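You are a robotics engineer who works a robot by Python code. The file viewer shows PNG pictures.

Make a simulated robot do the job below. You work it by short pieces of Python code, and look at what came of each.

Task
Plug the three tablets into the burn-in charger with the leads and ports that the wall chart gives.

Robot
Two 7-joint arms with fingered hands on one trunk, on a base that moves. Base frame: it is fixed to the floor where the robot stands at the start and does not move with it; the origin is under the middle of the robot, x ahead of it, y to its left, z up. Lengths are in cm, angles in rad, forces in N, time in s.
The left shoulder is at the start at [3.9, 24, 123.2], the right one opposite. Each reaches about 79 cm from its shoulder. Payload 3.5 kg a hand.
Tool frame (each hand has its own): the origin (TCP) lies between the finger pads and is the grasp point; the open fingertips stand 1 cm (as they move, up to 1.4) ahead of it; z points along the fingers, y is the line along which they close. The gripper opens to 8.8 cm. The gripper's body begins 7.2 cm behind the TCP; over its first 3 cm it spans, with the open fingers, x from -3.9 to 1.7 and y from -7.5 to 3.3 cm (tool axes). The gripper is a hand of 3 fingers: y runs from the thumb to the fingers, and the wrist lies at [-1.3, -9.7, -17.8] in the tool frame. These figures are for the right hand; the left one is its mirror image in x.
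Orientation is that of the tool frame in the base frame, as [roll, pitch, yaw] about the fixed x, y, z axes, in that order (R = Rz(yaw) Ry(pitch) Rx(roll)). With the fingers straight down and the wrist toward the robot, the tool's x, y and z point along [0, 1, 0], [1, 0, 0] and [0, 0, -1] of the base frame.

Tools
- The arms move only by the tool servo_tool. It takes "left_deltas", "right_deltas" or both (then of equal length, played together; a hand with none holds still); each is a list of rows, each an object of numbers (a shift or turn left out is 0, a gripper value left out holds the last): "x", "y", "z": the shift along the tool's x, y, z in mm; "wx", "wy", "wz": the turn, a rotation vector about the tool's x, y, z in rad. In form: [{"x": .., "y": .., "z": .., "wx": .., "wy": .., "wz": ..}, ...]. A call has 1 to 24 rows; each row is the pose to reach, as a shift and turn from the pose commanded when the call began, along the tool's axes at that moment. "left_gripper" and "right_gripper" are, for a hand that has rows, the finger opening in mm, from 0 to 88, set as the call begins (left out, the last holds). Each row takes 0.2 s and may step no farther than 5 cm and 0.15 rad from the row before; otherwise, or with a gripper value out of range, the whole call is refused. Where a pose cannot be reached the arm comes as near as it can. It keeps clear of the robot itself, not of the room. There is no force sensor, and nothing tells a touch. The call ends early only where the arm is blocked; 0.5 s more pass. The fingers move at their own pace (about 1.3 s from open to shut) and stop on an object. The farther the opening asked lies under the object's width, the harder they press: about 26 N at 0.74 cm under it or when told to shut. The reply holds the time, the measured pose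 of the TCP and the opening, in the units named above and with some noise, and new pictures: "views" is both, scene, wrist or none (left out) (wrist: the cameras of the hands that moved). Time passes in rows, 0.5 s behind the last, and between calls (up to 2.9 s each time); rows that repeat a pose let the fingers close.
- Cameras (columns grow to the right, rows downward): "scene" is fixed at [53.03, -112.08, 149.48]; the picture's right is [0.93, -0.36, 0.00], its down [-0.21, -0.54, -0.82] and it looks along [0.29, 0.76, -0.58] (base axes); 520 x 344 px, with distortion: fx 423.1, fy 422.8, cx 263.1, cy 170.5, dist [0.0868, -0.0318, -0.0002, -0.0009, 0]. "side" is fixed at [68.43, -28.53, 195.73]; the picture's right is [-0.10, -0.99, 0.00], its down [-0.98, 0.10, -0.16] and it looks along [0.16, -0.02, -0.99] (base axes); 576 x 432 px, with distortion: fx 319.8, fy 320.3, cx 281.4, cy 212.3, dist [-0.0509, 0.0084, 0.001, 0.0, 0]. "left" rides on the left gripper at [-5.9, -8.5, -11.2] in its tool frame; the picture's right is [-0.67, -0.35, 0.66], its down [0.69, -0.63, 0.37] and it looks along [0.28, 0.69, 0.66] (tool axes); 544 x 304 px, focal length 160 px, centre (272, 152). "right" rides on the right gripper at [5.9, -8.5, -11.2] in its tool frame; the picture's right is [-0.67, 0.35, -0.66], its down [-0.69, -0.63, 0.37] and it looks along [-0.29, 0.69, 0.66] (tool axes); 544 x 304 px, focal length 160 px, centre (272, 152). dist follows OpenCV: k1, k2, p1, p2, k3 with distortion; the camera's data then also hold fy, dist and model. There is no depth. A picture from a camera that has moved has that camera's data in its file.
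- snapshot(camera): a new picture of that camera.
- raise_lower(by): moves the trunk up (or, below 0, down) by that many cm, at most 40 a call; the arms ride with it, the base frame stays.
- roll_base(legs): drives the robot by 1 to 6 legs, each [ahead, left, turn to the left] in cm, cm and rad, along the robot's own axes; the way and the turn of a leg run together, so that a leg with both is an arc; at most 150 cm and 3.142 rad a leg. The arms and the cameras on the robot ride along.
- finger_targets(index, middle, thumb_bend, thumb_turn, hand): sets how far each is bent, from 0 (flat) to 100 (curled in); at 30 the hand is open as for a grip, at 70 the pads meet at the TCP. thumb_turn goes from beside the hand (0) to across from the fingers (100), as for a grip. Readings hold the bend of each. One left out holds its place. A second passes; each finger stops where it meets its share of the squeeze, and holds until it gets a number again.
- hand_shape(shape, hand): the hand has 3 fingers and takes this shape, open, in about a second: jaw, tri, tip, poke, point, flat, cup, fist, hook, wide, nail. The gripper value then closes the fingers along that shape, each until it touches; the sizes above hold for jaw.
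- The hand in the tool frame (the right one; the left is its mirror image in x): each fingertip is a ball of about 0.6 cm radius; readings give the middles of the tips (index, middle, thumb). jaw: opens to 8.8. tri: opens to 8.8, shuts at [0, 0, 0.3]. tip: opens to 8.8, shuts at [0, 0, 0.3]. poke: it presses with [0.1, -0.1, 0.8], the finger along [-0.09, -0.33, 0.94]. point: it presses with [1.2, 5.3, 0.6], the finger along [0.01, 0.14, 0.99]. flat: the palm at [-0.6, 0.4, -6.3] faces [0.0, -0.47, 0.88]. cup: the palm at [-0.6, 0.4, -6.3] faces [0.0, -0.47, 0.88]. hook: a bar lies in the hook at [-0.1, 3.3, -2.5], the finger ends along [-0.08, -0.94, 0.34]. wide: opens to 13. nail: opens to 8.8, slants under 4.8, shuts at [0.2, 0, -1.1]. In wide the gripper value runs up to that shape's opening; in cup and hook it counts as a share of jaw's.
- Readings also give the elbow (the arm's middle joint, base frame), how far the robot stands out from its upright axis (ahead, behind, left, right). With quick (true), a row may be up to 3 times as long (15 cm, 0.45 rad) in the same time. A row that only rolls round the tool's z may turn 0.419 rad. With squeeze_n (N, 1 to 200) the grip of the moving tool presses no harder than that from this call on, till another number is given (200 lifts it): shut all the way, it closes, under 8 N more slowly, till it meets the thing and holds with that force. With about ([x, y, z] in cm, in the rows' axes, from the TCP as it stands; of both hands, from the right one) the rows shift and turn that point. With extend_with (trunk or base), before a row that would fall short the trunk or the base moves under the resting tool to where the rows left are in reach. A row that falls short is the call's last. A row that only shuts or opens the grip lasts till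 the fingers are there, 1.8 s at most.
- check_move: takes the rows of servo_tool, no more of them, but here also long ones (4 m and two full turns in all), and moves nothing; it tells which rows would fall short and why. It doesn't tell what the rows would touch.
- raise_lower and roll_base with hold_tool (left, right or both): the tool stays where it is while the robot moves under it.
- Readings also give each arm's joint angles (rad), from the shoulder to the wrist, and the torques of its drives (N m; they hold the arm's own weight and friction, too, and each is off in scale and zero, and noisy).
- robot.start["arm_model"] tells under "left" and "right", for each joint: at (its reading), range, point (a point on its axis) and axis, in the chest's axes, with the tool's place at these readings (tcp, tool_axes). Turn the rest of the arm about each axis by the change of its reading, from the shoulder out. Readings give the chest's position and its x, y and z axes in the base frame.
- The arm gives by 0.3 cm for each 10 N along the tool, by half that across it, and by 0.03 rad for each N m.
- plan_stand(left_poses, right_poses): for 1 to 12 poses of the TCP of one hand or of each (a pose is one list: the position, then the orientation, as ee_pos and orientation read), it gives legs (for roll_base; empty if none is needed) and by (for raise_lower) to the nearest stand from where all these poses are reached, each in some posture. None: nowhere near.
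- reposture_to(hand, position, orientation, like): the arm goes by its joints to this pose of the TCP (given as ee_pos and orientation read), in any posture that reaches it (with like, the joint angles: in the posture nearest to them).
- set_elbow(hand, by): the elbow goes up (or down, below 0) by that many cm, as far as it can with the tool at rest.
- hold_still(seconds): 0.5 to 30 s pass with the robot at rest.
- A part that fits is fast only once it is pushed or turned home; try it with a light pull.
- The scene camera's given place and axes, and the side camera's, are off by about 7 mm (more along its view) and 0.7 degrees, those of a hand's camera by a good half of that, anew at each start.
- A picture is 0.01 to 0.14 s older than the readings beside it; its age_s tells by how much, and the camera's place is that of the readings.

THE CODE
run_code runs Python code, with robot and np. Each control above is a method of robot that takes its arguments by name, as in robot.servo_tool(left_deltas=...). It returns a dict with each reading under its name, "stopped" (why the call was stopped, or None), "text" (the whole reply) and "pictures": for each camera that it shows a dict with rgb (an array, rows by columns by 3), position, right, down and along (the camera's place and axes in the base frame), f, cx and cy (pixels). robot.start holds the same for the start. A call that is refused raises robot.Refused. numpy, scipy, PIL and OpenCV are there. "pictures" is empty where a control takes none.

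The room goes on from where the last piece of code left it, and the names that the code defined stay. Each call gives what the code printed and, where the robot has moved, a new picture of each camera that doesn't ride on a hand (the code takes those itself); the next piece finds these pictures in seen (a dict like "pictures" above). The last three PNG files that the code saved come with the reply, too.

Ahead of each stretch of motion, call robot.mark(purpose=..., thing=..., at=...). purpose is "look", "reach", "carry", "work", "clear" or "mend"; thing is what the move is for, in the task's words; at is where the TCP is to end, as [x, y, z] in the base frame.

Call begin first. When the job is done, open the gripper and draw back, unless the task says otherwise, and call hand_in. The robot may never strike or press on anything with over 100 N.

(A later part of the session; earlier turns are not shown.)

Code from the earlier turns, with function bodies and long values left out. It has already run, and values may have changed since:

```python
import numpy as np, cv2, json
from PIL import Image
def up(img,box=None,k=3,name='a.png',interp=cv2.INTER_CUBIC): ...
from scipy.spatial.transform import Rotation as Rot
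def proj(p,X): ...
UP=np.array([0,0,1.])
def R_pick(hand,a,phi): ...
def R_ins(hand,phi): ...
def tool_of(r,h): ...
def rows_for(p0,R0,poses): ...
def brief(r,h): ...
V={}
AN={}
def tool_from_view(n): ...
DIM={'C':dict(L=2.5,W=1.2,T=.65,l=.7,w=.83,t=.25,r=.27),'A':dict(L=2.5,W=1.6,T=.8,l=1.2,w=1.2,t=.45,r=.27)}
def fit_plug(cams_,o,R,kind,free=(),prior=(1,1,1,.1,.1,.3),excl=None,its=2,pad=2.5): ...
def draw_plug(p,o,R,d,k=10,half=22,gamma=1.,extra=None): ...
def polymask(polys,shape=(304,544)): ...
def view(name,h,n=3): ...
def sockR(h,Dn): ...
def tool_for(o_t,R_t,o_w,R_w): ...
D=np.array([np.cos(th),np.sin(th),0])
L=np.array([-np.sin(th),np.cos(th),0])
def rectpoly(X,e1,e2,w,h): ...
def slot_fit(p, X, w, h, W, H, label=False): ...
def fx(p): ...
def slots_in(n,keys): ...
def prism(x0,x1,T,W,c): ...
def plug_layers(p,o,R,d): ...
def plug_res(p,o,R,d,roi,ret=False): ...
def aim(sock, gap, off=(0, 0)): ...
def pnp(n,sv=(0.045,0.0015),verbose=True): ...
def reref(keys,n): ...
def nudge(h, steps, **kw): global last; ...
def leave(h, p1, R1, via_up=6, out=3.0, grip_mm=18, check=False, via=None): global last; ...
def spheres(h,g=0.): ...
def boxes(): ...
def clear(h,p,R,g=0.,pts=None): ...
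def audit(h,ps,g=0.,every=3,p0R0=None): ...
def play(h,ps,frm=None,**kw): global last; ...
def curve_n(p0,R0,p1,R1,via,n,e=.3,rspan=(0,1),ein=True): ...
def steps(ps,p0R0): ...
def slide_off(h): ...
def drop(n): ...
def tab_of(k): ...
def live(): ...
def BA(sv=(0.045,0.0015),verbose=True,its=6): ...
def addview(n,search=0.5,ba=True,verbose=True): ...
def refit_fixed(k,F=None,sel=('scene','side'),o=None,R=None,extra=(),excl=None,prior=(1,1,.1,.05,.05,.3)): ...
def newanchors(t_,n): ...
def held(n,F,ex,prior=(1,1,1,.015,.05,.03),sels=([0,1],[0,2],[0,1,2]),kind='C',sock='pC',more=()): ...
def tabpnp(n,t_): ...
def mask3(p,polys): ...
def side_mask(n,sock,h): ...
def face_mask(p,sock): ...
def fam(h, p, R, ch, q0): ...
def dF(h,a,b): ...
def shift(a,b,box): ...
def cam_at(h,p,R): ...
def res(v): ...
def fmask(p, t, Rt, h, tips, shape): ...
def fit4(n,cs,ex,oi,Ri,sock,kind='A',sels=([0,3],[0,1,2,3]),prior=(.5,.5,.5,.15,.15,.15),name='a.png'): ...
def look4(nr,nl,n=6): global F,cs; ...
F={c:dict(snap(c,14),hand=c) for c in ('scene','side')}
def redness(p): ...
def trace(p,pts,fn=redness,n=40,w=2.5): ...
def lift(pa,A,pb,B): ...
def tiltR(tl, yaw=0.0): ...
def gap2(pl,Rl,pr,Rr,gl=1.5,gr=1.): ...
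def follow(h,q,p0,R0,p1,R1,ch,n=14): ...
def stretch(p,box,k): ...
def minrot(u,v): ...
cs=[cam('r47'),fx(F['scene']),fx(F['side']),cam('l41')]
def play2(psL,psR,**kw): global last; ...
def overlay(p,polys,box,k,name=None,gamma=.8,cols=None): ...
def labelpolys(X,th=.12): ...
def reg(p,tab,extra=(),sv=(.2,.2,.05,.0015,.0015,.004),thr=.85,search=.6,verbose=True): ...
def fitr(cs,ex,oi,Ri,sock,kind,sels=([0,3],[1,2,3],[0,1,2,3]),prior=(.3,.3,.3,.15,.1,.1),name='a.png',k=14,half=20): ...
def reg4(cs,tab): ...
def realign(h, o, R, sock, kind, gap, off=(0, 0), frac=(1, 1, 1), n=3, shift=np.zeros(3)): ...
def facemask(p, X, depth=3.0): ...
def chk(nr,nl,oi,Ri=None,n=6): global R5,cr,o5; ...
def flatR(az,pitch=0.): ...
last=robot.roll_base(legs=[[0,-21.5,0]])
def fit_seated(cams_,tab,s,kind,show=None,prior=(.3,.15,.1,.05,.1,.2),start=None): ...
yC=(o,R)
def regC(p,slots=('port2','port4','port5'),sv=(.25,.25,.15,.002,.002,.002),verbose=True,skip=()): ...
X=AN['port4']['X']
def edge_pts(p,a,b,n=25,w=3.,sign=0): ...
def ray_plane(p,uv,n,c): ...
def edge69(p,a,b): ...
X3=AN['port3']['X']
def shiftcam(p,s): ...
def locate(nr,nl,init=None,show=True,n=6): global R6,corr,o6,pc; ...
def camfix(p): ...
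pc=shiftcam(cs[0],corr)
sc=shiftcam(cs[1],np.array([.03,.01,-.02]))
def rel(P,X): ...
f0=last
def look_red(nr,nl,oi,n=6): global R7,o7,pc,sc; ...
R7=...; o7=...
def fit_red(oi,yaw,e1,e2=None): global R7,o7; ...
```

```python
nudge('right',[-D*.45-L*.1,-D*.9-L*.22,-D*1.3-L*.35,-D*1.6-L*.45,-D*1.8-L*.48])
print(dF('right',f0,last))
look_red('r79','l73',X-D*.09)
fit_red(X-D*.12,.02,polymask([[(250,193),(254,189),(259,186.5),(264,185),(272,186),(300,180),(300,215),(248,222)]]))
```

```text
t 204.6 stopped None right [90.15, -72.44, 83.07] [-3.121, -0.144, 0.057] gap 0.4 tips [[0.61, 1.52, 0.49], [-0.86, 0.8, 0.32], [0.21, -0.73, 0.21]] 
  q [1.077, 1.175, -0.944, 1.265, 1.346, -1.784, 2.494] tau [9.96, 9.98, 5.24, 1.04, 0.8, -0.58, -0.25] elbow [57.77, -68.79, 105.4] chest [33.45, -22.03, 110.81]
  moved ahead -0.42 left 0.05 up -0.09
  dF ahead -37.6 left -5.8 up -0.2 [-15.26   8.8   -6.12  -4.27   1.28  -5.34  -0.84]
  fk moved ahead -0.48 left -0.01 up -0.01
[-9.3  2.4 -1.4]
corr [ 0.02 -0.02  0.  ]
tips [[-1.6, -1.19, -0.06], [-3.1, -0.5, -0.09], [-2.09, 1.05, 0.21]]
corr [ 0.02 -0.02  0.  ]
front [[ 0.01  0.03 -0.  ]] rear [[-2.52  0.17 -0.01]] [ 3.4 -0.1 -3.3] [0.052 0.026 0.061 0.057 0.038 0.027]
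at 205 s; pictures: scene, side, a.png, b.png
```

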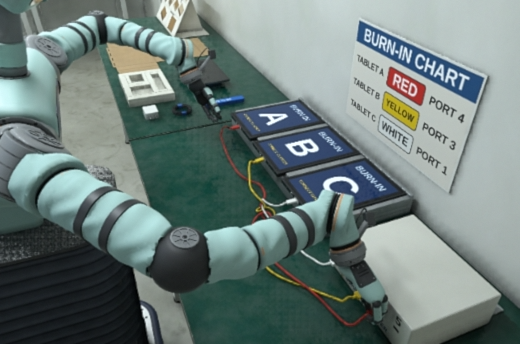

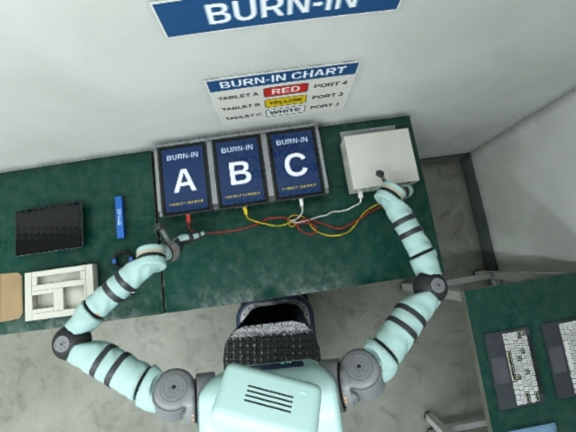

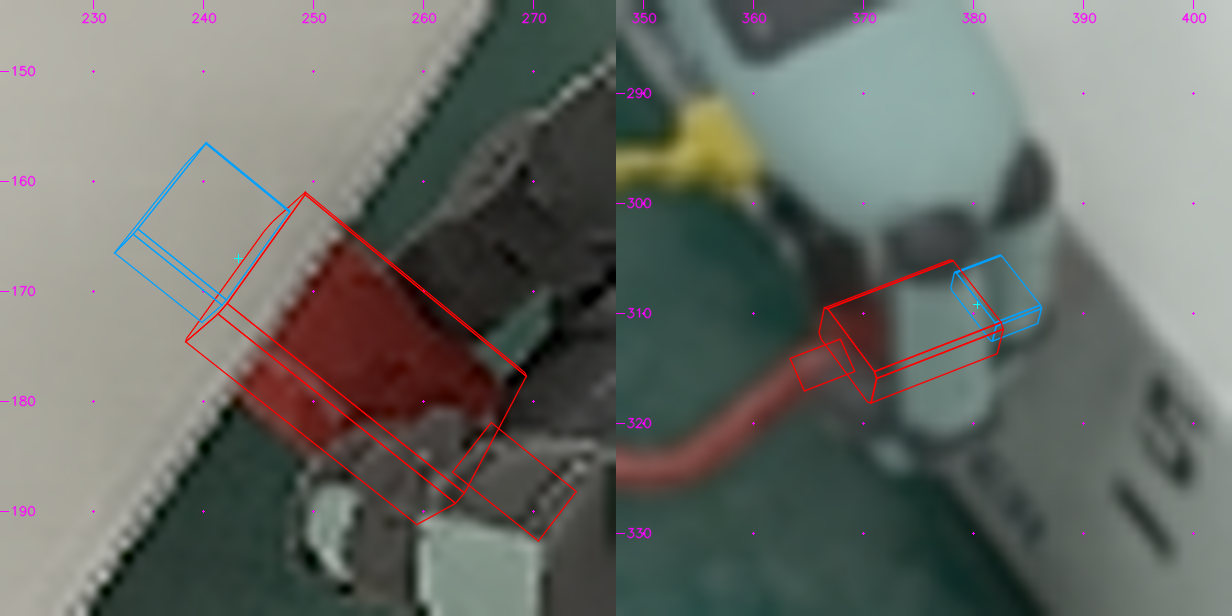

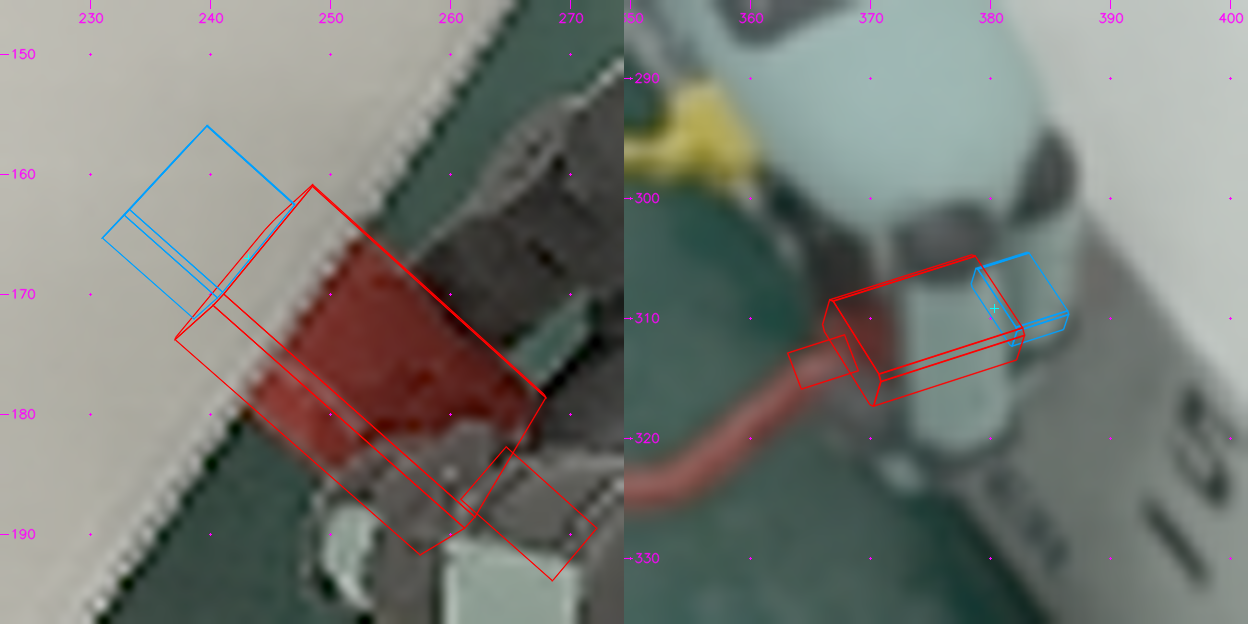

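```python
pr,Rr=tool_of(last,'right'); X1=AN['port1']['X']
RW=R_pick('right',D,np.radians(9)); pW=X1-D*2.3+L*.27+UP*.02-RW[:,2]*.33
p0=pr+D*.2-L*.3
ps=[(pr+D*.25-L*.1,Rr),(p0,Rr),(p0+UP*.9-D*.15,Rr)]
ps+=curve_n(ps[-1][0],Rr,pW,RW,[p0+UP*5.5-D*1.2,pW+UP*7.5-D*1.2,pW+UP*2.5],13,e=.6,ein=False)
print(steps(ps,(pr,Rr))); audit('right',ps,2.6,every=2)
# clearance of the open fingers to the three plugs in the charger
S=spheres('right',2.6)
def plugclear(p,R,sock,S=S):
    Xs=p+S[:,:3]@R.T-AN[sock]['X']; Q=np.stack([Xs@D,Xs@L,Xs[:,2]],1); lo=np.array([-2.65,-.78,-.41]); hi=np.array([0,.78,.41])
    return round(float((np.linalg.norm(np.maximum(np.maximum(lo-Q,Q-hi),0),axis=1)-S[:,3]).min()),1)
for s in ('port4','port3','port1'): print(s,[plugclear(p,R,s) for p,R in ps])
print(robot.check_move(right_deltas=rows_for(pr,Rr,ps))['text'])
```

```text
(np.float64(2.4), 0.003)
1 [ 90.4 -72.7  83.1] {'tray': (16.9, 15), 'charger': (0.8, 5), 'table': (4.0, 1)} elb [ 58. -68. 105.] [ 1.08  1.16 -0.94  1.23  1.34 -1.76  2.46] 0.0
3 [ 89.8 -72.   85.7] {'tray': (17.9, 15), 'charger': (1.4, 3), 'table': (6.6, 1)} elb [ 58. -69. 107.] [ 1.1   1.2  -0.93  1.31  1.4  -1.85  2.52] 0.0
5 [ 89.3 -68.   87.8] {'tray': (16.3, 9), 'charger': (2.0, 0), 'table': (8.7, 1)} elb [ 58. -69. 107.] [ 1.15  1.21 -0.94  1.44  1.5  -2.03  2.7 ] 0.0
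7 [ 89.1 -63.6  88. ] {'tray': (12.5, 9), 'charger': (2.1, 0), 'table': (8.9, 1)} elb [ 59. -68. 107.] [ 1.19  1.16 -0.98  1.51  1.58 -2.16  2.87] 0.0
9 [ 89.3 -60.9  86.9] {'tray': (9.5, 9), 'charger': (1.7, 0), 'table': (7.8, 1)} elb [ 61. -66. 111.] [ 1.44  1.17 -1.39  1.52  1.66 -1.97  2.95] 0.02
11 [ 89.5 -59.6  85.3] {'tray': (7.8, 9), 'charger': (1.3, 3), 'table': (6.3, 1)} elb [ 63. -63. 116.] [ 1.75  1.1  -1.9   1.5   1.73 -1.66  2.95] 0.02
13 [ 89.6 -59.3  84. ] {'tray': (7.0, 9), 'charger': (1.1, 5), 'table': (4.9, 1)} elb [ 64. -62. 117.] [ 1.8   1.05 -2.03  1.48  1.74 -1.56  2.95] 0.01
15 [ 89.7 -59.3  83.1] {'tray': (6.8, 9), 'charger': (1.1, 5), 'table': (4.1, 1)} elb [ 65. -61. 117.] [ 1.81  1.02 -2.08  1.47  1.74 -1.5   2.95] 0.02
16 every row is in reach
port4 [0.3, 0.5, 0.6, 1.7, 2.9, 4.2, 5.8, 7.1, 8.0, 8.7, 9.0, 9.1, 9.1, 9.0, 8.9, 8.8]
port3 [0.7, 0.7, 1.2, 1.9, 3.0, 3.8, 4.0, 4.4, 4.9, 5.2, 5.2, 5.1, 5.0, 4.8, 4.7, 4.7]
port1 [8.2, 8.4, 8.6, 8.5, 7.6, 6.6, 5.2, 4.2, 3.5, 2.8, 2.1, 1.6, 0.9, 0.4, 0.3, 0.2]
every row is in reach
right fingertips at the last pose, as now bent (base frame): [[90.0, -60.8, 82.8], [88.5, -60.2, 82.7], [89.5, -58.6, 83.0]]
at 205 s; pictures: scene, side
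```

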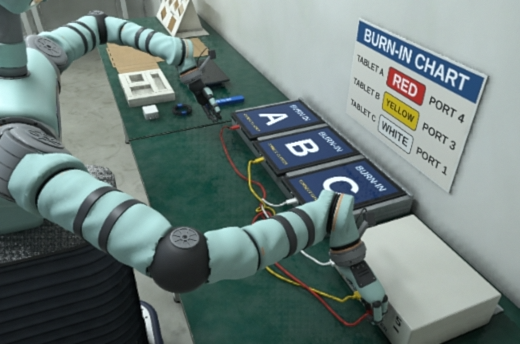

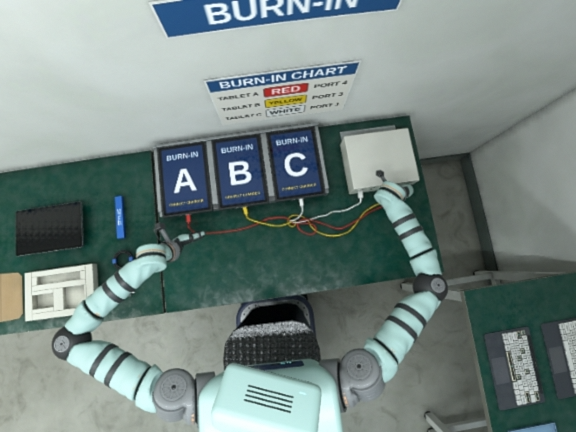

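```python
robot.mark(purpose='clear',thing='red lead large plug',at=[float(x) for x in pr+UP*6])
play('right',[(pr+D*.25-L*.1,Rr),(p0,Rr)],right_gripper=26)
pr,Rr=tool_of(last,'right'); tp=pr+np.array(last['right_fingertips'])@Rr.T; print(rel(tp,X))
assert last['right_finger_gap']>2.2 and abs(rel(tp,X)[:,1]).min()>1.5
last=robot.raise_lower(by=6); brief(last,'right'); brief(last,'left')
look4('r80','l74',8)
sc=shiftcam(cs[1],np.array([.03,.01,-.02]))
up(F['scene']['rgb'][240:344,300:430],None,8,'a.png'); up(V['r80']['rgb'],None,2,'b.png')
```

```text
t 205.4 stopped None right [89.92, -72.82, 83.2] [-3.12, -0.142, 0.056] gap 2.54 tips [[0.47, 1.87, 0.27], [-0.89, 1.94, 0.34], [-0.02, -1.98, 0.18]] 
  q [1.079, 1.175, -0.942, 1.255, 1.347, -1.777, 2.477] tau [14.36, 9.35, 6.53, 0.14, -0.28, 0.05, 0.04] elbow [57.24, -69.0, 105.56] chest [33.1, -21.92, 110.81]
  err [-0.44 -0.09  0.13] [ 0.001  0.002 -0.001]
[[-2.06 -1.9   0.21]
 [-3.39 -2.   -0.05]
 [-2.64  1.93  0.31]]
t 206.7 stopped None right [90.04, -72.81, 88.95] [-3.115, -0.139, 0.058] gap 2.72 tips [[0.47, 1.87, 0.27], [-0.89, 1.94, 0.34], [-0.02, -1.98, 0.18]] 
  q [0.901, 0.901, -0.506, 1.065, 1.037, -1.878, 2.278] tau [15.08, 10.34, 5.63, 2.41, -0.22, 0.04, 0.15] elbow [56.82, -64.98, 106.46] chest [31.04, -22.06, 117.26]
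t 206.7 stopped None left [81.26, -3.28, 97.88] [-2.017, 0.198, -2.883] gap 1.85 tips [[-0.47, 1.53, 0.47], [1.06, 1.64, 0.41], [0.12, -1.72, 0.29]] 
  q [1.115, 1.325, -1.049, 1.955, 1.854, -1.115, 2.944] tau [9.99, 6.9, 5.9, 0.26, 0.02, 0.19, 0.04] elbow [53.18, 26.88, 117.07] chest [31.04, -22.06, 117.26]
at 207 s; pictures: scene, side, a.png, b.png
```

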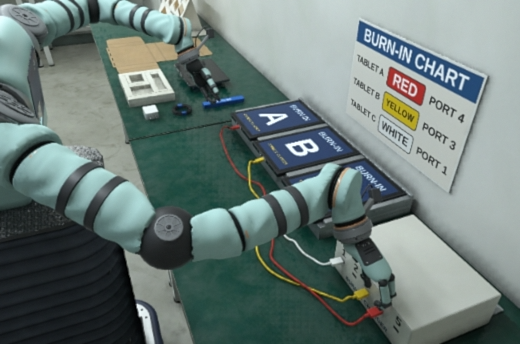

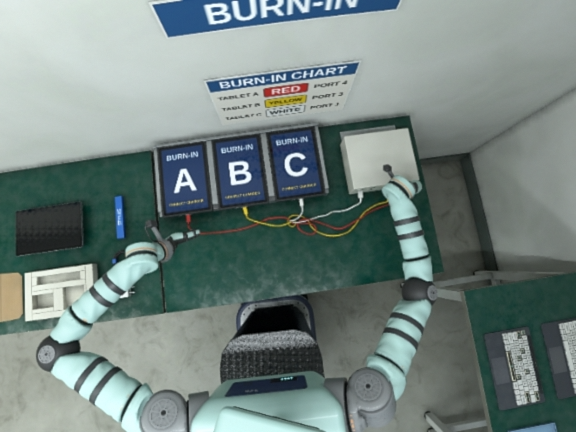

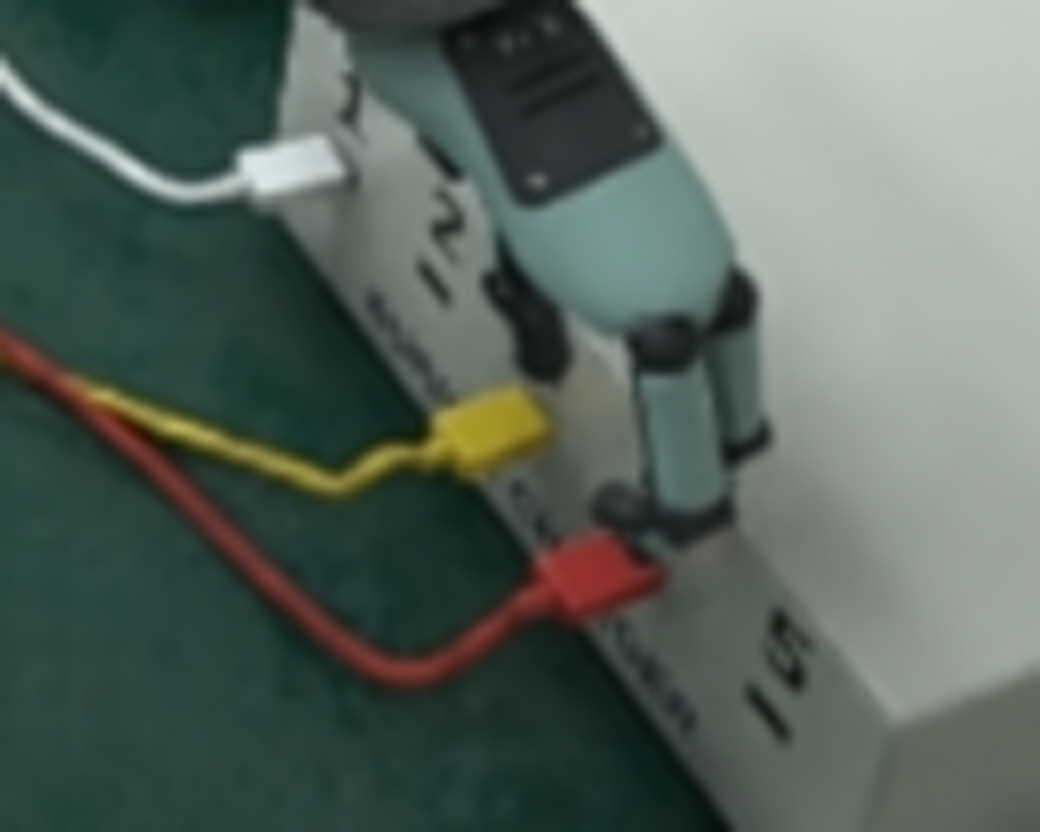

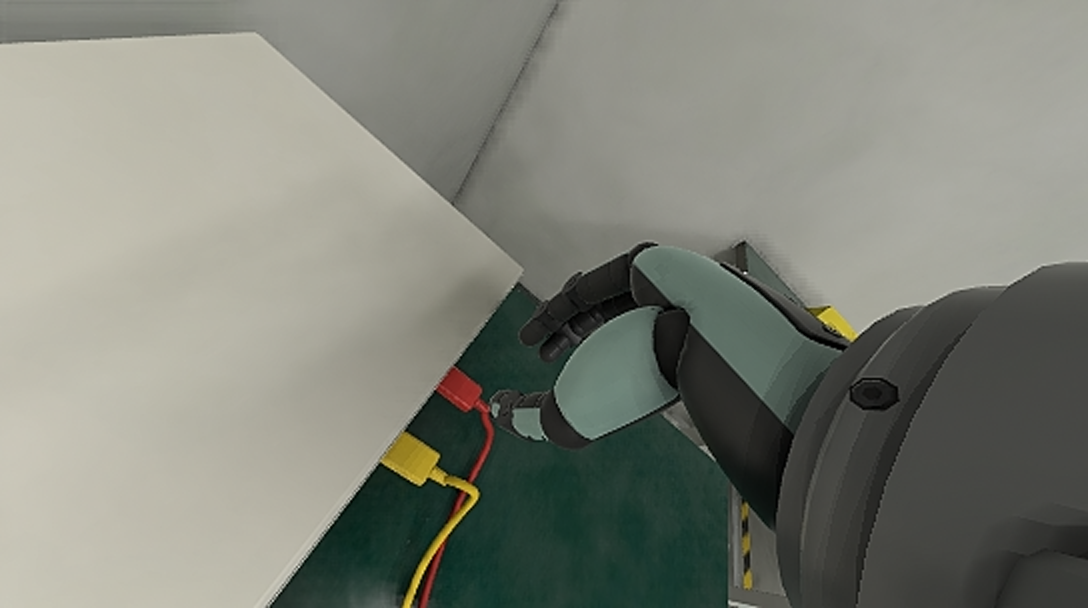

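```python
p=cs[0]; Pf=np.array([X3[0],X3[1],86.2])-D*.1; top=polymask([proj(p,np.array([Pf+L*6,Pf-L*11,Pf-L*11+D*8,Pf+L*6+D*8]))])
ims=[]
for s in ('port3','port4'):
    Xs=AN[s]['X']
    o,R,d,sd,c=fit_plug([p],Xs-D*.1,sockR(None,D),'A',prior=(.3,.0005,.3,.0005,.1,.0005),excl=[top],its=4,pad=2.5)
    print(s,'hand cam front',rel(o,Xs),'rear',rel(o-R[:,0]*2.53,Xs),np.degrees(Rot.from_matrix(R@sockR(None,D).T).as_rotvec()).round(1))
    ims.append(draw_plug(p,o,R,d,12,20,gamma=.7))
    es=polymask([[(372,298),(395,298),(395,312),(383,310),(378,308.5),(374,306)]],sc['rgb'].shape[:2])
    o,R,d,sd,c=fit_plug([sc],Xs-D*.1,sockR(None,D),'A',prior=(.3,.0005,.03,.0005,.1,.0005),excl=[es],its=4,pad=2.5)
    print(s,'scene front',rel(o,Xs),'rear',rel(o-R[:,0]*2.53,Xs),np.degrees(Rot.from_matrix(R@sockR(None,D).T).as_rotvec()).round(1))
    ims.append(draw_plug(sc,o,R,d,12,20,gamma=.7))
Image.fromarray(np.vstack([np.hstack(ims[:2]),np.hstack(ims[2:])])).save('a.png')
pr,Rr=tool_of(last,'right')
ps=curve_n(pr,Rr,pW,RW,[pr+L*6-D*.8,pW+UP*6.5-D*.8,pW+UP*2.5],11,e=.6)
print(steps(ps,(pr,Rr))); audit('right',ps,2.6,every=2)
for s in ('port4','port3','port1'): print(s,[plugclear(p,R,s) for p,R in ps])
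```

```text
port3 hand cam front [[-0.03  0.02  0.  ]] rear [[-2.56 -0.06  0.  ]] [0. 0. 2.]
port3 scene front [[-0.23  0.08  0.  ]] rear [[-2.76  0.04 -0.  ]] [ 0.  -0.   0.8]
port4 hand cam front [[-0.04  0.01  0.  ]] rear [[-2.57  0.04 -0.  ]] [ 0.  -0.  -0.8]
port4 scene front [[-0.34  0.01  0.  ]] rear [[-2.87  0.03  0.  ]] [ 0.   0.  -0.5]
(np.float64(2.42), 0.005)
1 [ 89.6 -69.9  89. ] {'tray': (18.4, 9), 'charger': (2.3, 0), 'table': (9.9, 1)} elb [ 57. -65. 106.] [ 0.88  0.87 -0.5   1.15  1.06 -1.98  2.39] 0.0
3 [ 89.3 -65.2  88.8] {'tray': (14.2, 9), 'charger': (2.4, 0), 'table': (9.7, 1)} elb [ 57. -63. 104.] [ 0.87  0.81 -0.5   1.25  1.1  -2.14  2.55] 0.0
5 [ 89.3 -61.3  87.6] {'tray': (10.2, 9), 'charger': (1.7, 0), 'table': (8.5, 1)} elb [ 58. -61. 103.] [ 0.87  0.73 -0.52  1.28  1.1  -2.22  2.67] 0.0
7 [ 89.5 -59.6  85.4] {'tray': (7.7, 9), 'charger': (1.2, 3), 'table': (6.4, 1)} elb [ 58. -60. 102.] [ 0.88  0.68 -0.56  1.24  1.05 -2.18  2.69] 0.0
9 [ 89.7 -59.3  83.6] {'tray': (6.9, 9), 'charger': (1.1, 5), 'table': (4.6, 1)} elb [ 58. -60. 102.] [ 0.88  0.67 -0.6   1.19  1.   -2.11  2.68] 0.02
10 [ 89.7 -59.3  83.1] {'tray': (6.8, 9), 'charger': (1.1, 5), 'table': (4.1, 1)} elb [ 58. -59. 102.] [ 0.88  0.66 -0.61  1.18  0.99 -2.09  2.68] 0.01
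11 every row is in reach
port4 [4.8, 4.8, 5.4, 6.6, 7.8, 8.7, 9.1, 9.2, 9.1, 8.9, 8.8]
port3 [5.0, 5.0, 4.8, 4.7, 4.9, 5.4, 5.5, 5.2, 5.0, 4.8, 4.7]
port1 [10.0, 8.8, 7.1, 5.5, 4.4, 3.5, 2.6, 1.6, 0.7, 0.3, 0.2]
at 207 s; pictures: scene, side, a.png
```

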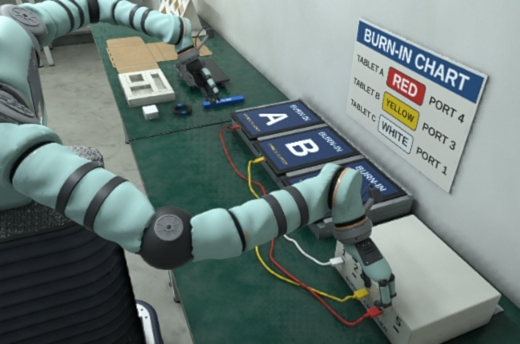

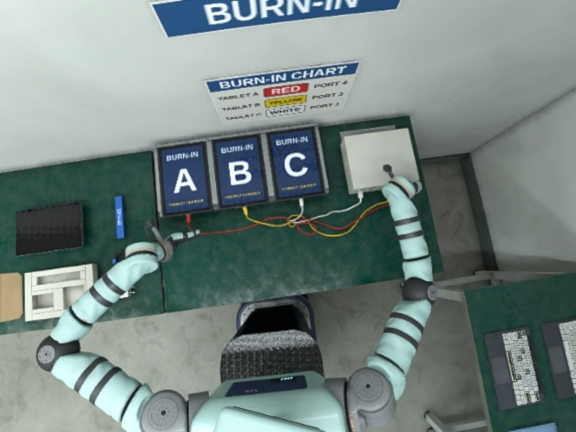

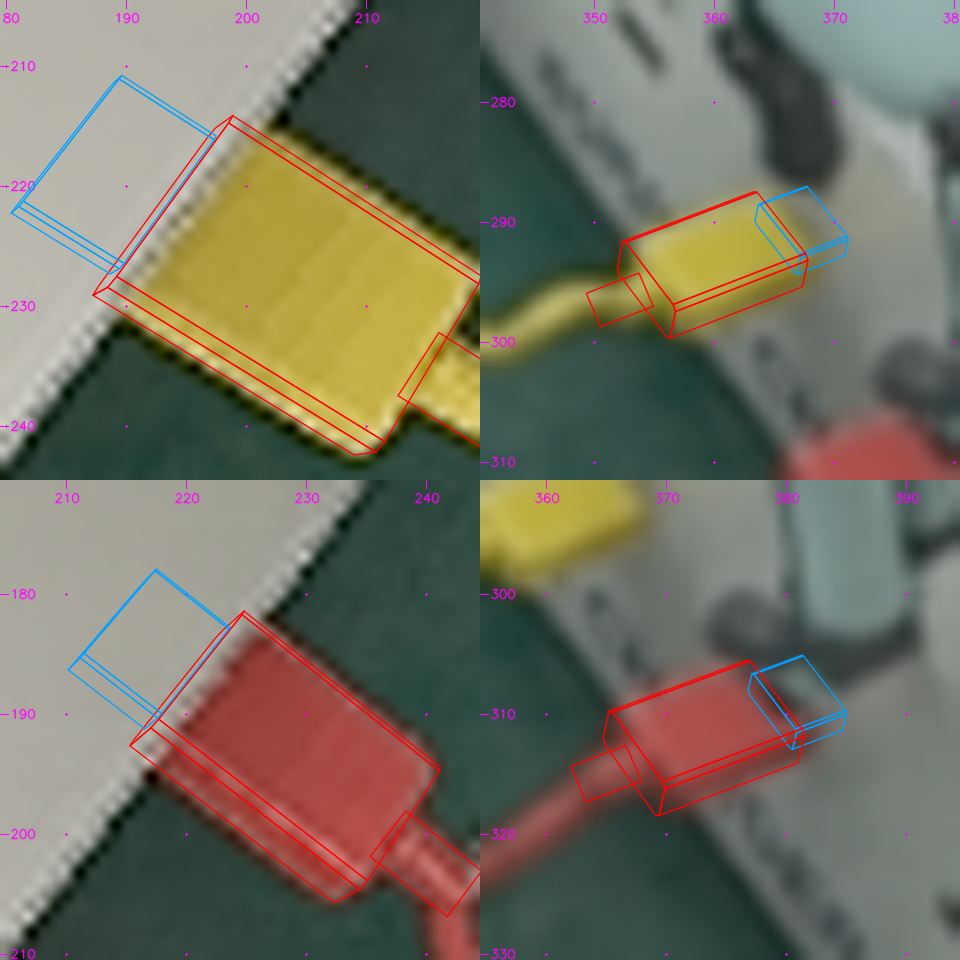

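```python
robot.mark(purpose='reach',thing='white lead large plug in port 1',at=[float(x) for x in pW])
play('right',ps)
look4('r81','l75',8); sc=shiftcam(cs[1],np.array([.03,.01,-.02]))
oW=X1+D*-.16+L*.1; RWp=Rot.from_rotvec(-UP*np.radians(7.7)).as_matrix()@sockR(None,D)
Image.fromarray(np.hstack([draw_plug(p_,oW,RWp,DIM['A'],10,32,gamma=1.,extra=[tuple(proj(p_,X1)[0])]) for p_ in (cs[0],sc)])).save('a.png')
up(V['r81']['rgb'],None,2,'b.png')
t,Rt=tool_from_view('r81'); print(rel(t+np.array(last['right_fingertips'])@Rt.T,X1))
```

```text
t 209.3 stopped None right [89.66, -59.41, 83.21] [3.136, -0.159, 0.038] gap 2.72 tips [[0.47, 1.87, 0.27], [-0.89, 1.94, 0.34], [-0.02, -1.98, 0.18]] 
  q [0.862, 0.651, -0.571, 1.196, 0.965, -2.115, 2.67] tau [15.51, 6.44, 5.01, 3.0, -0.33, 0.04, 0.05] elbow [58.11, -59.38, 101.51] chest [31.02, -22.01, 117.25]
  err [-0.02 -0.09  0.12] [-0.005 -0.002  0.   ]
[[-1.81 -1.66  0.34]
 [-3.14 -1.73  0.06]
 [-2.31  2.19  0.33]]
at 209 s; pictures: scene, side, a.png, b.png
```

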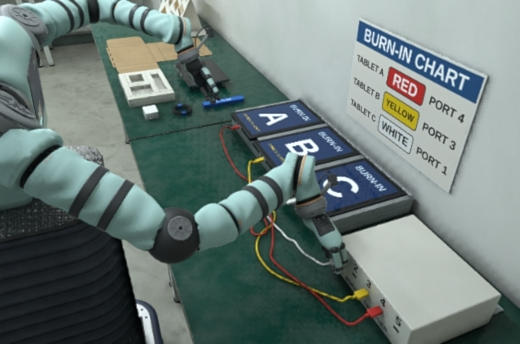

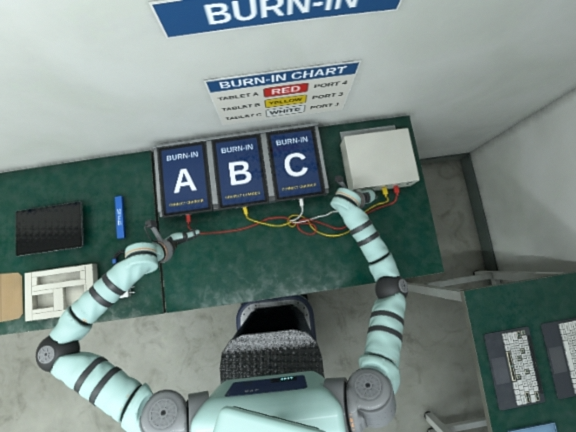

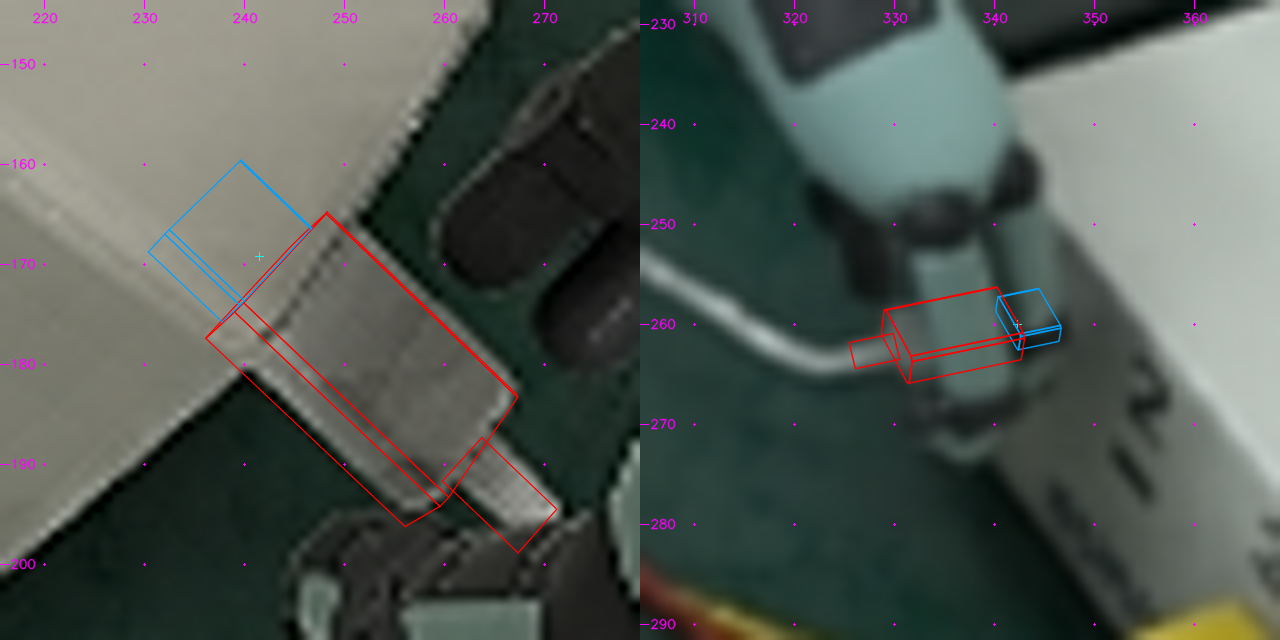

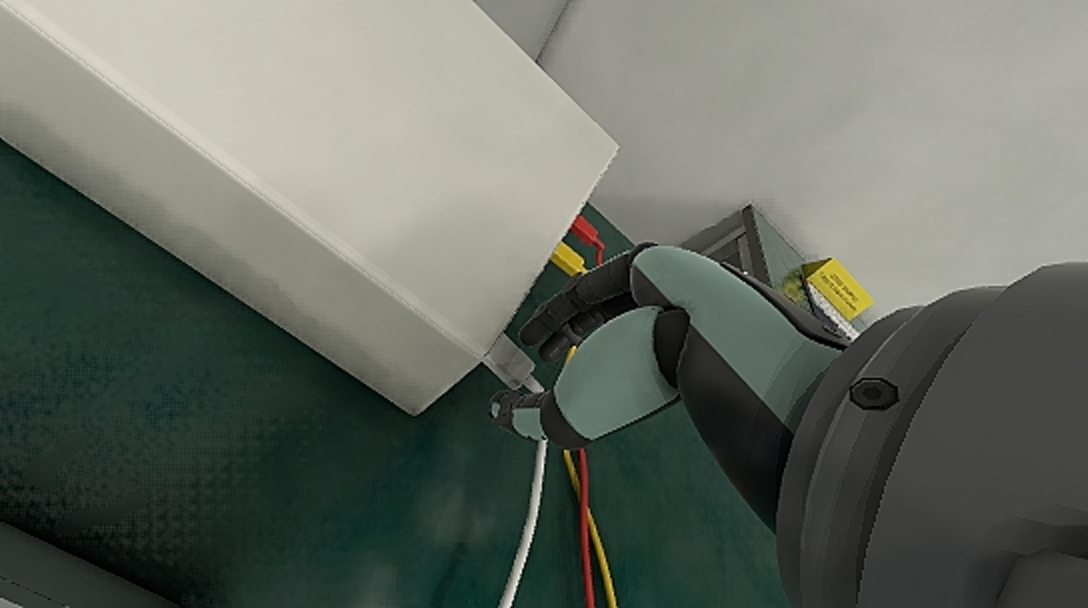

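```python
robot.mark(purpose='work',thing='white lead large plug: press home in port 1',at=[float(x) for x in pW+D*.2-L*.3])
f0=last; off=-UP*.15-D*.03-L*.05
nudge('right',[off,off,off,off],right_gripper=0,squeeze_n=200)
def look_white(nr,nl,oi,yaw=0.,n=6):
    global sc
    look4(nr,nl,n); sc=shiftcam(cs[1],np.array([.03,.01,-.02])); t,Rt=tool_from_view(nr); print('tips',rel(t+np.array(last['right_fingertips'])@Rt.T,X1).tolist())
    Image.fromarray(np.hstack([draw_plug(p_,oi,Rot.from_rotvec(UP*yaw).as_matrix()@sockR(None,D),DIM['A'],11,28,gamma=.8,extra=[tuple(proj(p_,X1)[0])]) for p_ in (cs[0],sc)])).save('a.png')
look_white('r82','l76',X1-D*.06)
```

```text
t 210.5 stopped None right [89.72, -59.25, 83.04] [3.135, -0.159, 0.037] gap 1.3 tips [[0.48, 1.4, 0.34], [-0.9, 0.78, 0.36], [0.01, -1.5, 0.35]] 
  q [0.857, 0.651, -0.572, 1.199, 0.963, -2.114, 2.67] tau [15.04, 7.36, 5.2, 3.48, -0.19, 0.07, 0.13] elbow [57.94, -59.3, 101.49] chest [31.02, -22.02, 117.25]
  moved ahead 0.07 left 0.16 up -0.17
  dF ahead -0.4 left -0.3 up -0.0 [-0.47  0.92  0.19  0.48  0.14  0.03  0.08]
  fk moved ahead -0.15 left -0.02 up -0.21
tips [[-1.84, -1.17, 0.06], [-3.2, -0.55, -0.18], [-2.3, 1.73, -0.05]]
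at 210 s; pictures: scene, side, a.png
```

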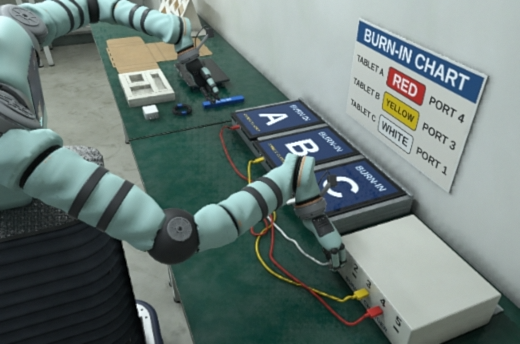

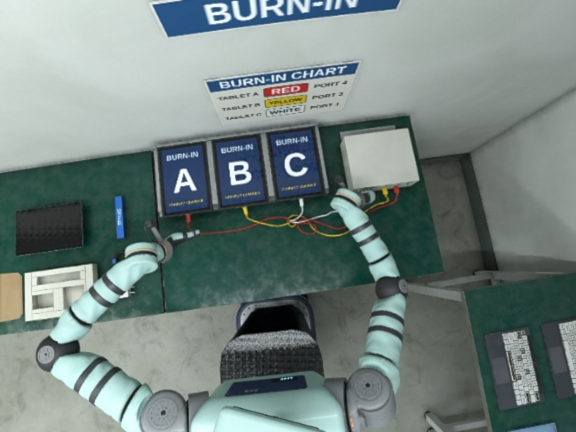

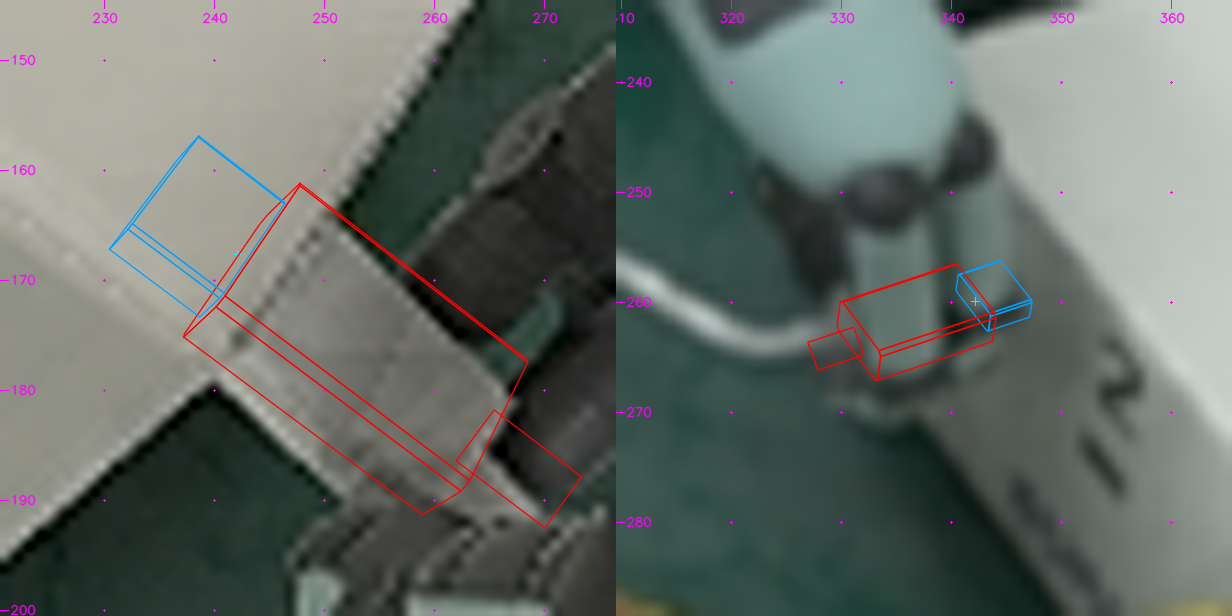

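```python
nudge('right',[D*a-L*b+UP*.03 for a,b in ((.2,.22),(.4,.42),(.7,.38),(1.0,.25),(1.22,.13),(1.38,.05))])
print(dF('right',f0,last))
look_white('r83','l77',X1-D*.06)
```

```text
t 212.0 stopped None right [90.23, -59.59, 83.08] [3.132, -0.153, 0.034] gap 0.55 tips [[0.44, 1.04, 0.32], [-1.16, 0.57, 0.35], [-0.45, -1.12, 0.22]] 
  q [0.899, 0.632, -0.59, 1.11, 0.939, -2.063, 2.628] tau [25.65, 5.11, 6.57, 6.2, -1.44, 2.64, 0.63] elbow [58.32, -58.4, 101.87] chest [30.48, -21.92, 117.37]
  moved ahead 0.50 left -0.36 up 0.04
  dF ahead 22.7 left 2.0 up 1.6 [10.61 -2.25  1.37  2.72 -1.25  2.57  0.5 ]
  fk moved ahead 0.61 left -0.17 up 0.15
[22.4  1.7  1.5]
tips [[-1.28, -1.08, 0.1], [-2.86, -0.61, -0.18], [-2.17, 1.08, 0.04]]
at 212 s; pictures: scene, side, a.png
```

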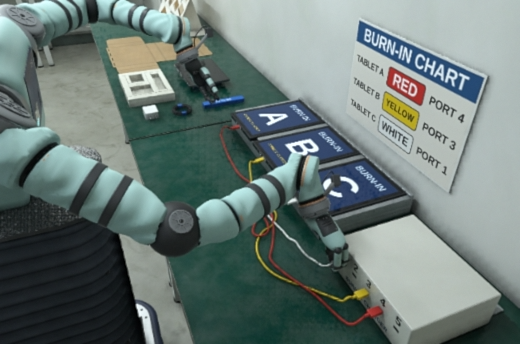

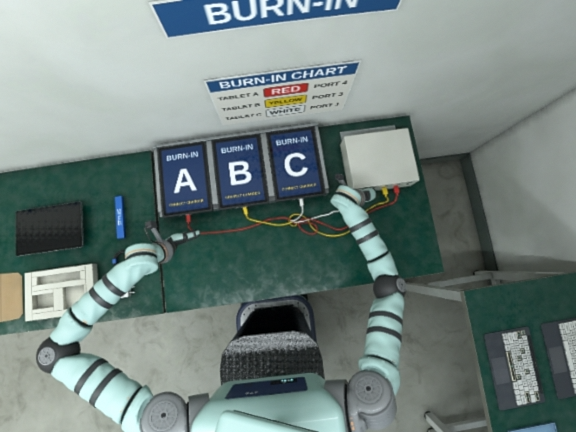

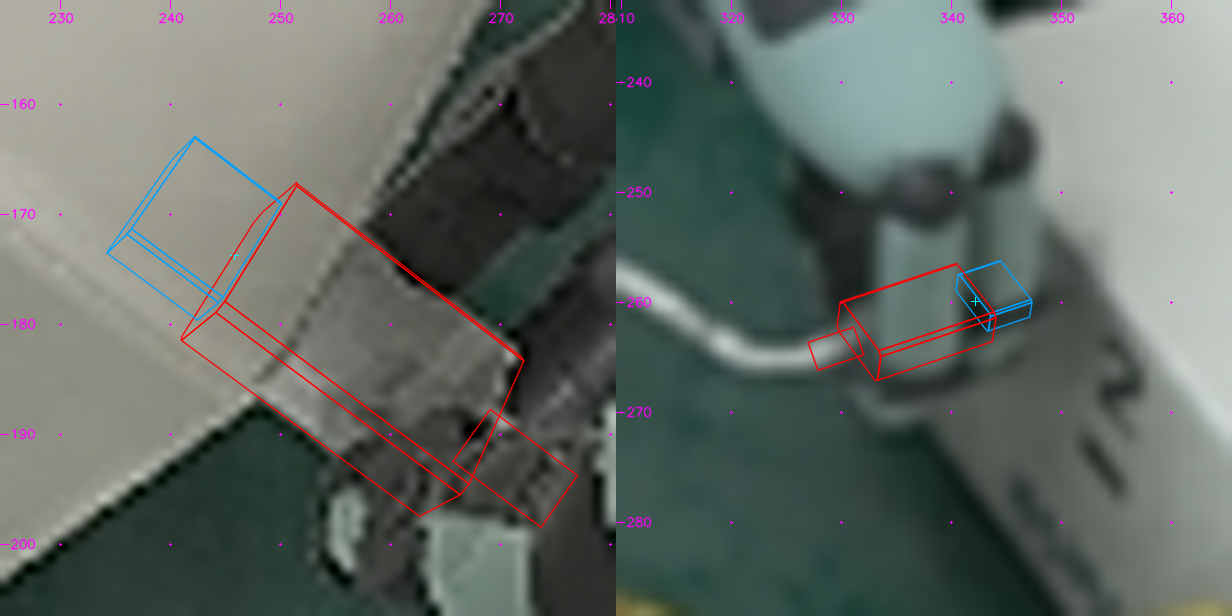

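```python
nudge('right',[D*a-L*b for a,b in ((.18,-.03),(.3,-.05),(-.1,.02),(-.6,.1),(-1.05,.2),(-1.4,.27),(-1.62,.3))])
print(dF('right',f0,last))
look_white('r84','l78',X1-D*.06)
```

```text
t 213.9 stopped None right [89.86, -59.59, 82.98] [3.136, -0.163, 0.042] gap 0.49 tips [[0.41, 1.07, 0.25], [-1.13, 0.54, 0.34], [-0.08, -1.19, 0.25]] 
  q [0.857, 0.67, -0.583, 1.215, 0.979, -2.11, 2.679] tau [10.53, 8.82, 4.73, 2.03, 0.16, -1.29, -0.16] elbow [57.57, -59.85, 101.34] chest [31.26, -21.87, 117.33]
  moved ahead -0.37 left 0.01 up -0.10
  dF ahead -34.4 left -4.0 up -0.7 [-15.12   3.71  -1.84  -4.17   1.6   -3.93  -0.79]
  fk moved ahead -0.46 left 0.06 up 0.10
[-11.5  -1.9   0.5]
tips [[-1.77, -1.06, 0.1], [-3.27, -0.54, -0.24], [-2.26, 1.19, 0.01]]
at 214 s; pictures: scene, side, a.png
```

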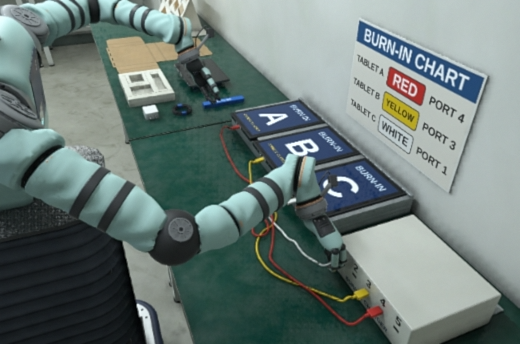

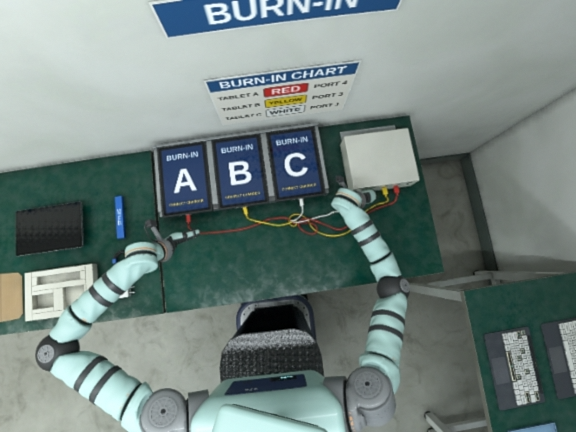

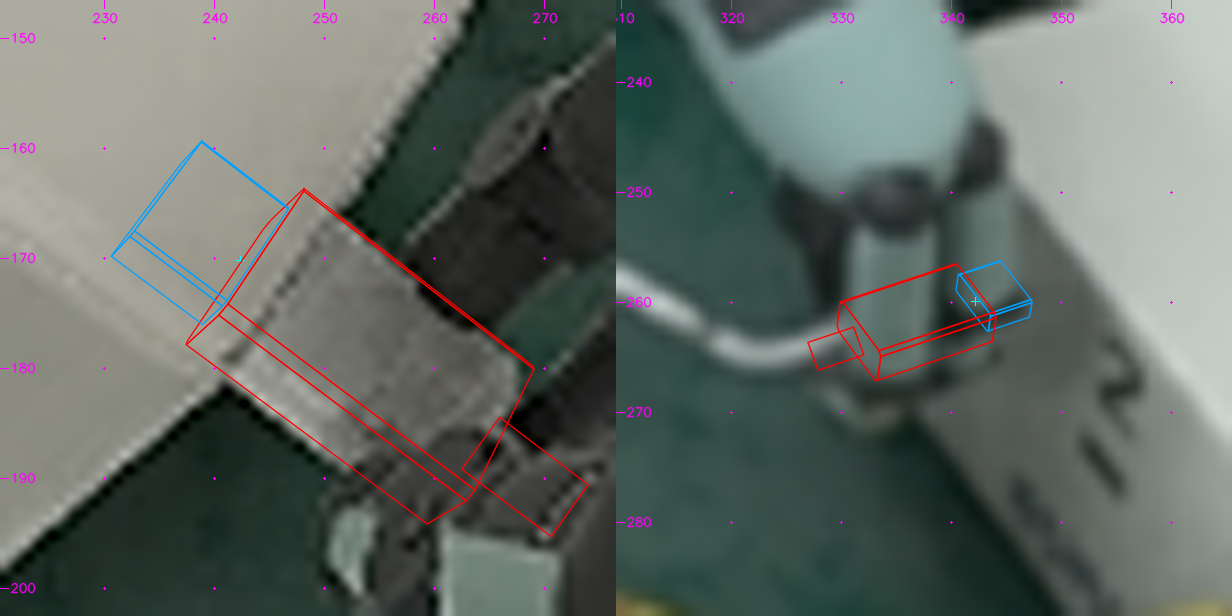

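```python
pr,Rr=tool_of(last,'right'); pl,Rl=tool_of(last,'left'); XB=AN['pB']['X']
RY=Rot.from_rotvec(D*np.radians(5)).as_matrix()@R_ins('left',np.radians(13)); print(Rot.from_matrix(RY).as_euler('xyz').round(3))
aY=yC[1][:,0]; G=yC[0]-aY*1.8; G[2]=82.75
pY=G-RY@np.array([0,-.1,.3]); pY0=pY+L*2.6-D*.4+UP*.15
print(rel(pY,XB))
psL=curve_n(pl,Rl,pY0,RY,[pl+[1.5,-3,-6],pY0+L*4+UP*1.-D*.6],13,e=.6,rspan=(0,.75))
pR1=np.array([71.,-66.,89.]); RR1=Rot.from_rotvec(UP*.3).as_matrix()@Rr
psR=[(pr+D*.3,Rr),(pr+D*.35+UP*.15,Rr),(pr+D*.2+UP*1.3,Rr)]
psR+=curve_n(psR[-1][0],Rr,pR1,RR1,[pr+UP*6.5-D*.5,pR1+[8,3,0]],10,e=.5,ein=False,rspan=(.2,1))
print(steps(psL,(pl,Rl)),steps(psR,(pr,Rr)))
audit('left',psL,1.9,every=2); audit('right',psR,2.6,every=3)
SL_=spheres('left',1.9)
for s in ('pA','pB'): print(s,[plugclear(p,R,s,SL_) for p,R in psL])
print(robot.check_move(left_deltas=rows_for(pl,Rl,psL),right_deltas=rows_for(pr,Rr,psR))['text'])
```

```text
[-1.656  0.02  -2.879]
[[-2.06  0.03 -0.07]]
(np.float64(2.36), 0.055) (np.float64(2.68), 0.046)
1 [81.9 -4.1 96.1] {'tray': (12.2, 3), 'charger': (52.5, 2), 'table': (15.1, 6)} elb [ 54.  27. 115.] [ 1.08  1.27 -1.05  1.91  1.84 -1.06  2.9 ] 0.0
3 [82.9 -5.8 93.1] {'tray': (9.1, 3), 'charger': (50.3, 2), 'table': (11.9, 6)} elb [ 55.  26. 112.] [ 1.01  1.18 -1.05  1.81  1.84 -0.98  2.79] 0.0
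5 [84.5 -8.  89.4] {'tray': (5.4, 5), 'charger': (47.6, 2), 'table': (7.9, 6)} elb [ 56.  23. 109.] [ 0.95  1.04 -1.03  1.65  1.89 -0.9   2.63] 0.0
7 [ 86.1 -10.5  86. ] {'tray': (2.9, 3), 'charger': (44.9, 2), 'table': (4.3, 6)} elb [ 57.  20. 105.] [ 0.9   0.88 -0.99  1.45  1.99 -0.88  2.43] 0.0
9 [ 87.3 -12.7  83.9] {'tray': (1.9, 3), 'charger': (42.6, 2), 'table': (2.1, 6)} elb [ 58.  18. 103.] [ 0.89  0.76 -0.97  1.31  2.04 -0.88  2.32] 0.0
11 [ 87.8 -14.2  83. ] {'tray': (1.4, 3), 'charger': (41.0, 2), 'table': (1.2, 6)} elb [ 58.  16. 102.] [ 0.9   0.71 -0.98  1.25  2.03 -0.87  2.31] 0.01
12 [ 87.9 -14.7  82.8] {'tray': (1.3, 3), 'charger': (40.5, 2), 'table': (1.0, 6)} elb [ 59.  16. 102.] [ 0.91  0.69 -0.99  1.24  2.02 -0.87  2.31] 0.01
13 every row is in reach
2 [ 90.1 -59.6  84.3] {'tray': (7.2, 9), 'charger': (0.7, 5), 'table': (5.2, 1)} elb [ 58. -60. 102.] [ 0.88  0.67 -0.58  1.2   0.99 -2.12  2.67] 0.0
5 [ 85.8 -60.8  88.1] {'tray': (11.6, 9), 'charger': (5.1, 0), 'table': (9.0, 1)} elb [ 55. -63. 101.] [ 0.73  0.78 -0.46  1.53  1.15 -2.35  2.73] 0.0
8 [ 78.4 -63.3  89. ] {'tray': (18.6, 9), 'charger': (12.4, 3), 'table': (9.9, 1)} elb [ 48. -69. 102.] [ 0.47  0.97 -0.34  1.9   1.24 -2.34  2.7 ] 0.0
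11 [ 72.4 -65.5  89. ] {'tray': (23.6, 15), 'charger': (18.1, 3), 'table': (10.0, 1)} elb [ 41. -72. 104.] [ 0.21  1.13 -0.21  2.11  1.21 -2.16  2.6 ] 0.0
12 [ 71. -66.  89.] {'tray': (24.9, 15), 'charger': (19.4, 3), 'table': (10.0, 1)} elb [ 39. -73. 105.] [ 0.14  1.16 -0.17  2.15  1.19 -2.11  2.56] 0.0
13 every row is in reach
pA [12.8, 11.7, 10.4, 9.0, 7.9, 6.3, 5.4, 4.5, 4.4, 4.7, 4.9, 5.1, 5.4]
pB [18.7, 17.5, 15.9, 14.0, 11.9, 9.7, 7.6, 5.8, 4.3, 3.1, 2.3, 1.7, 1.3]
every row is in reach
left fingertips at the last pose, as now bent (base frame): [[88.5, -14.8, 81.3], [87.1, -15.2, 81.2], [87.9, -15.2, 84.5]]
right fingertips at the last pose, as now bent (base frame): [[71.4, -66.9, 89.0], [69.6, -66.9, 88.7], [70.1, -65.1, 89.0]]
at 214 s; pictures: scene, side
```

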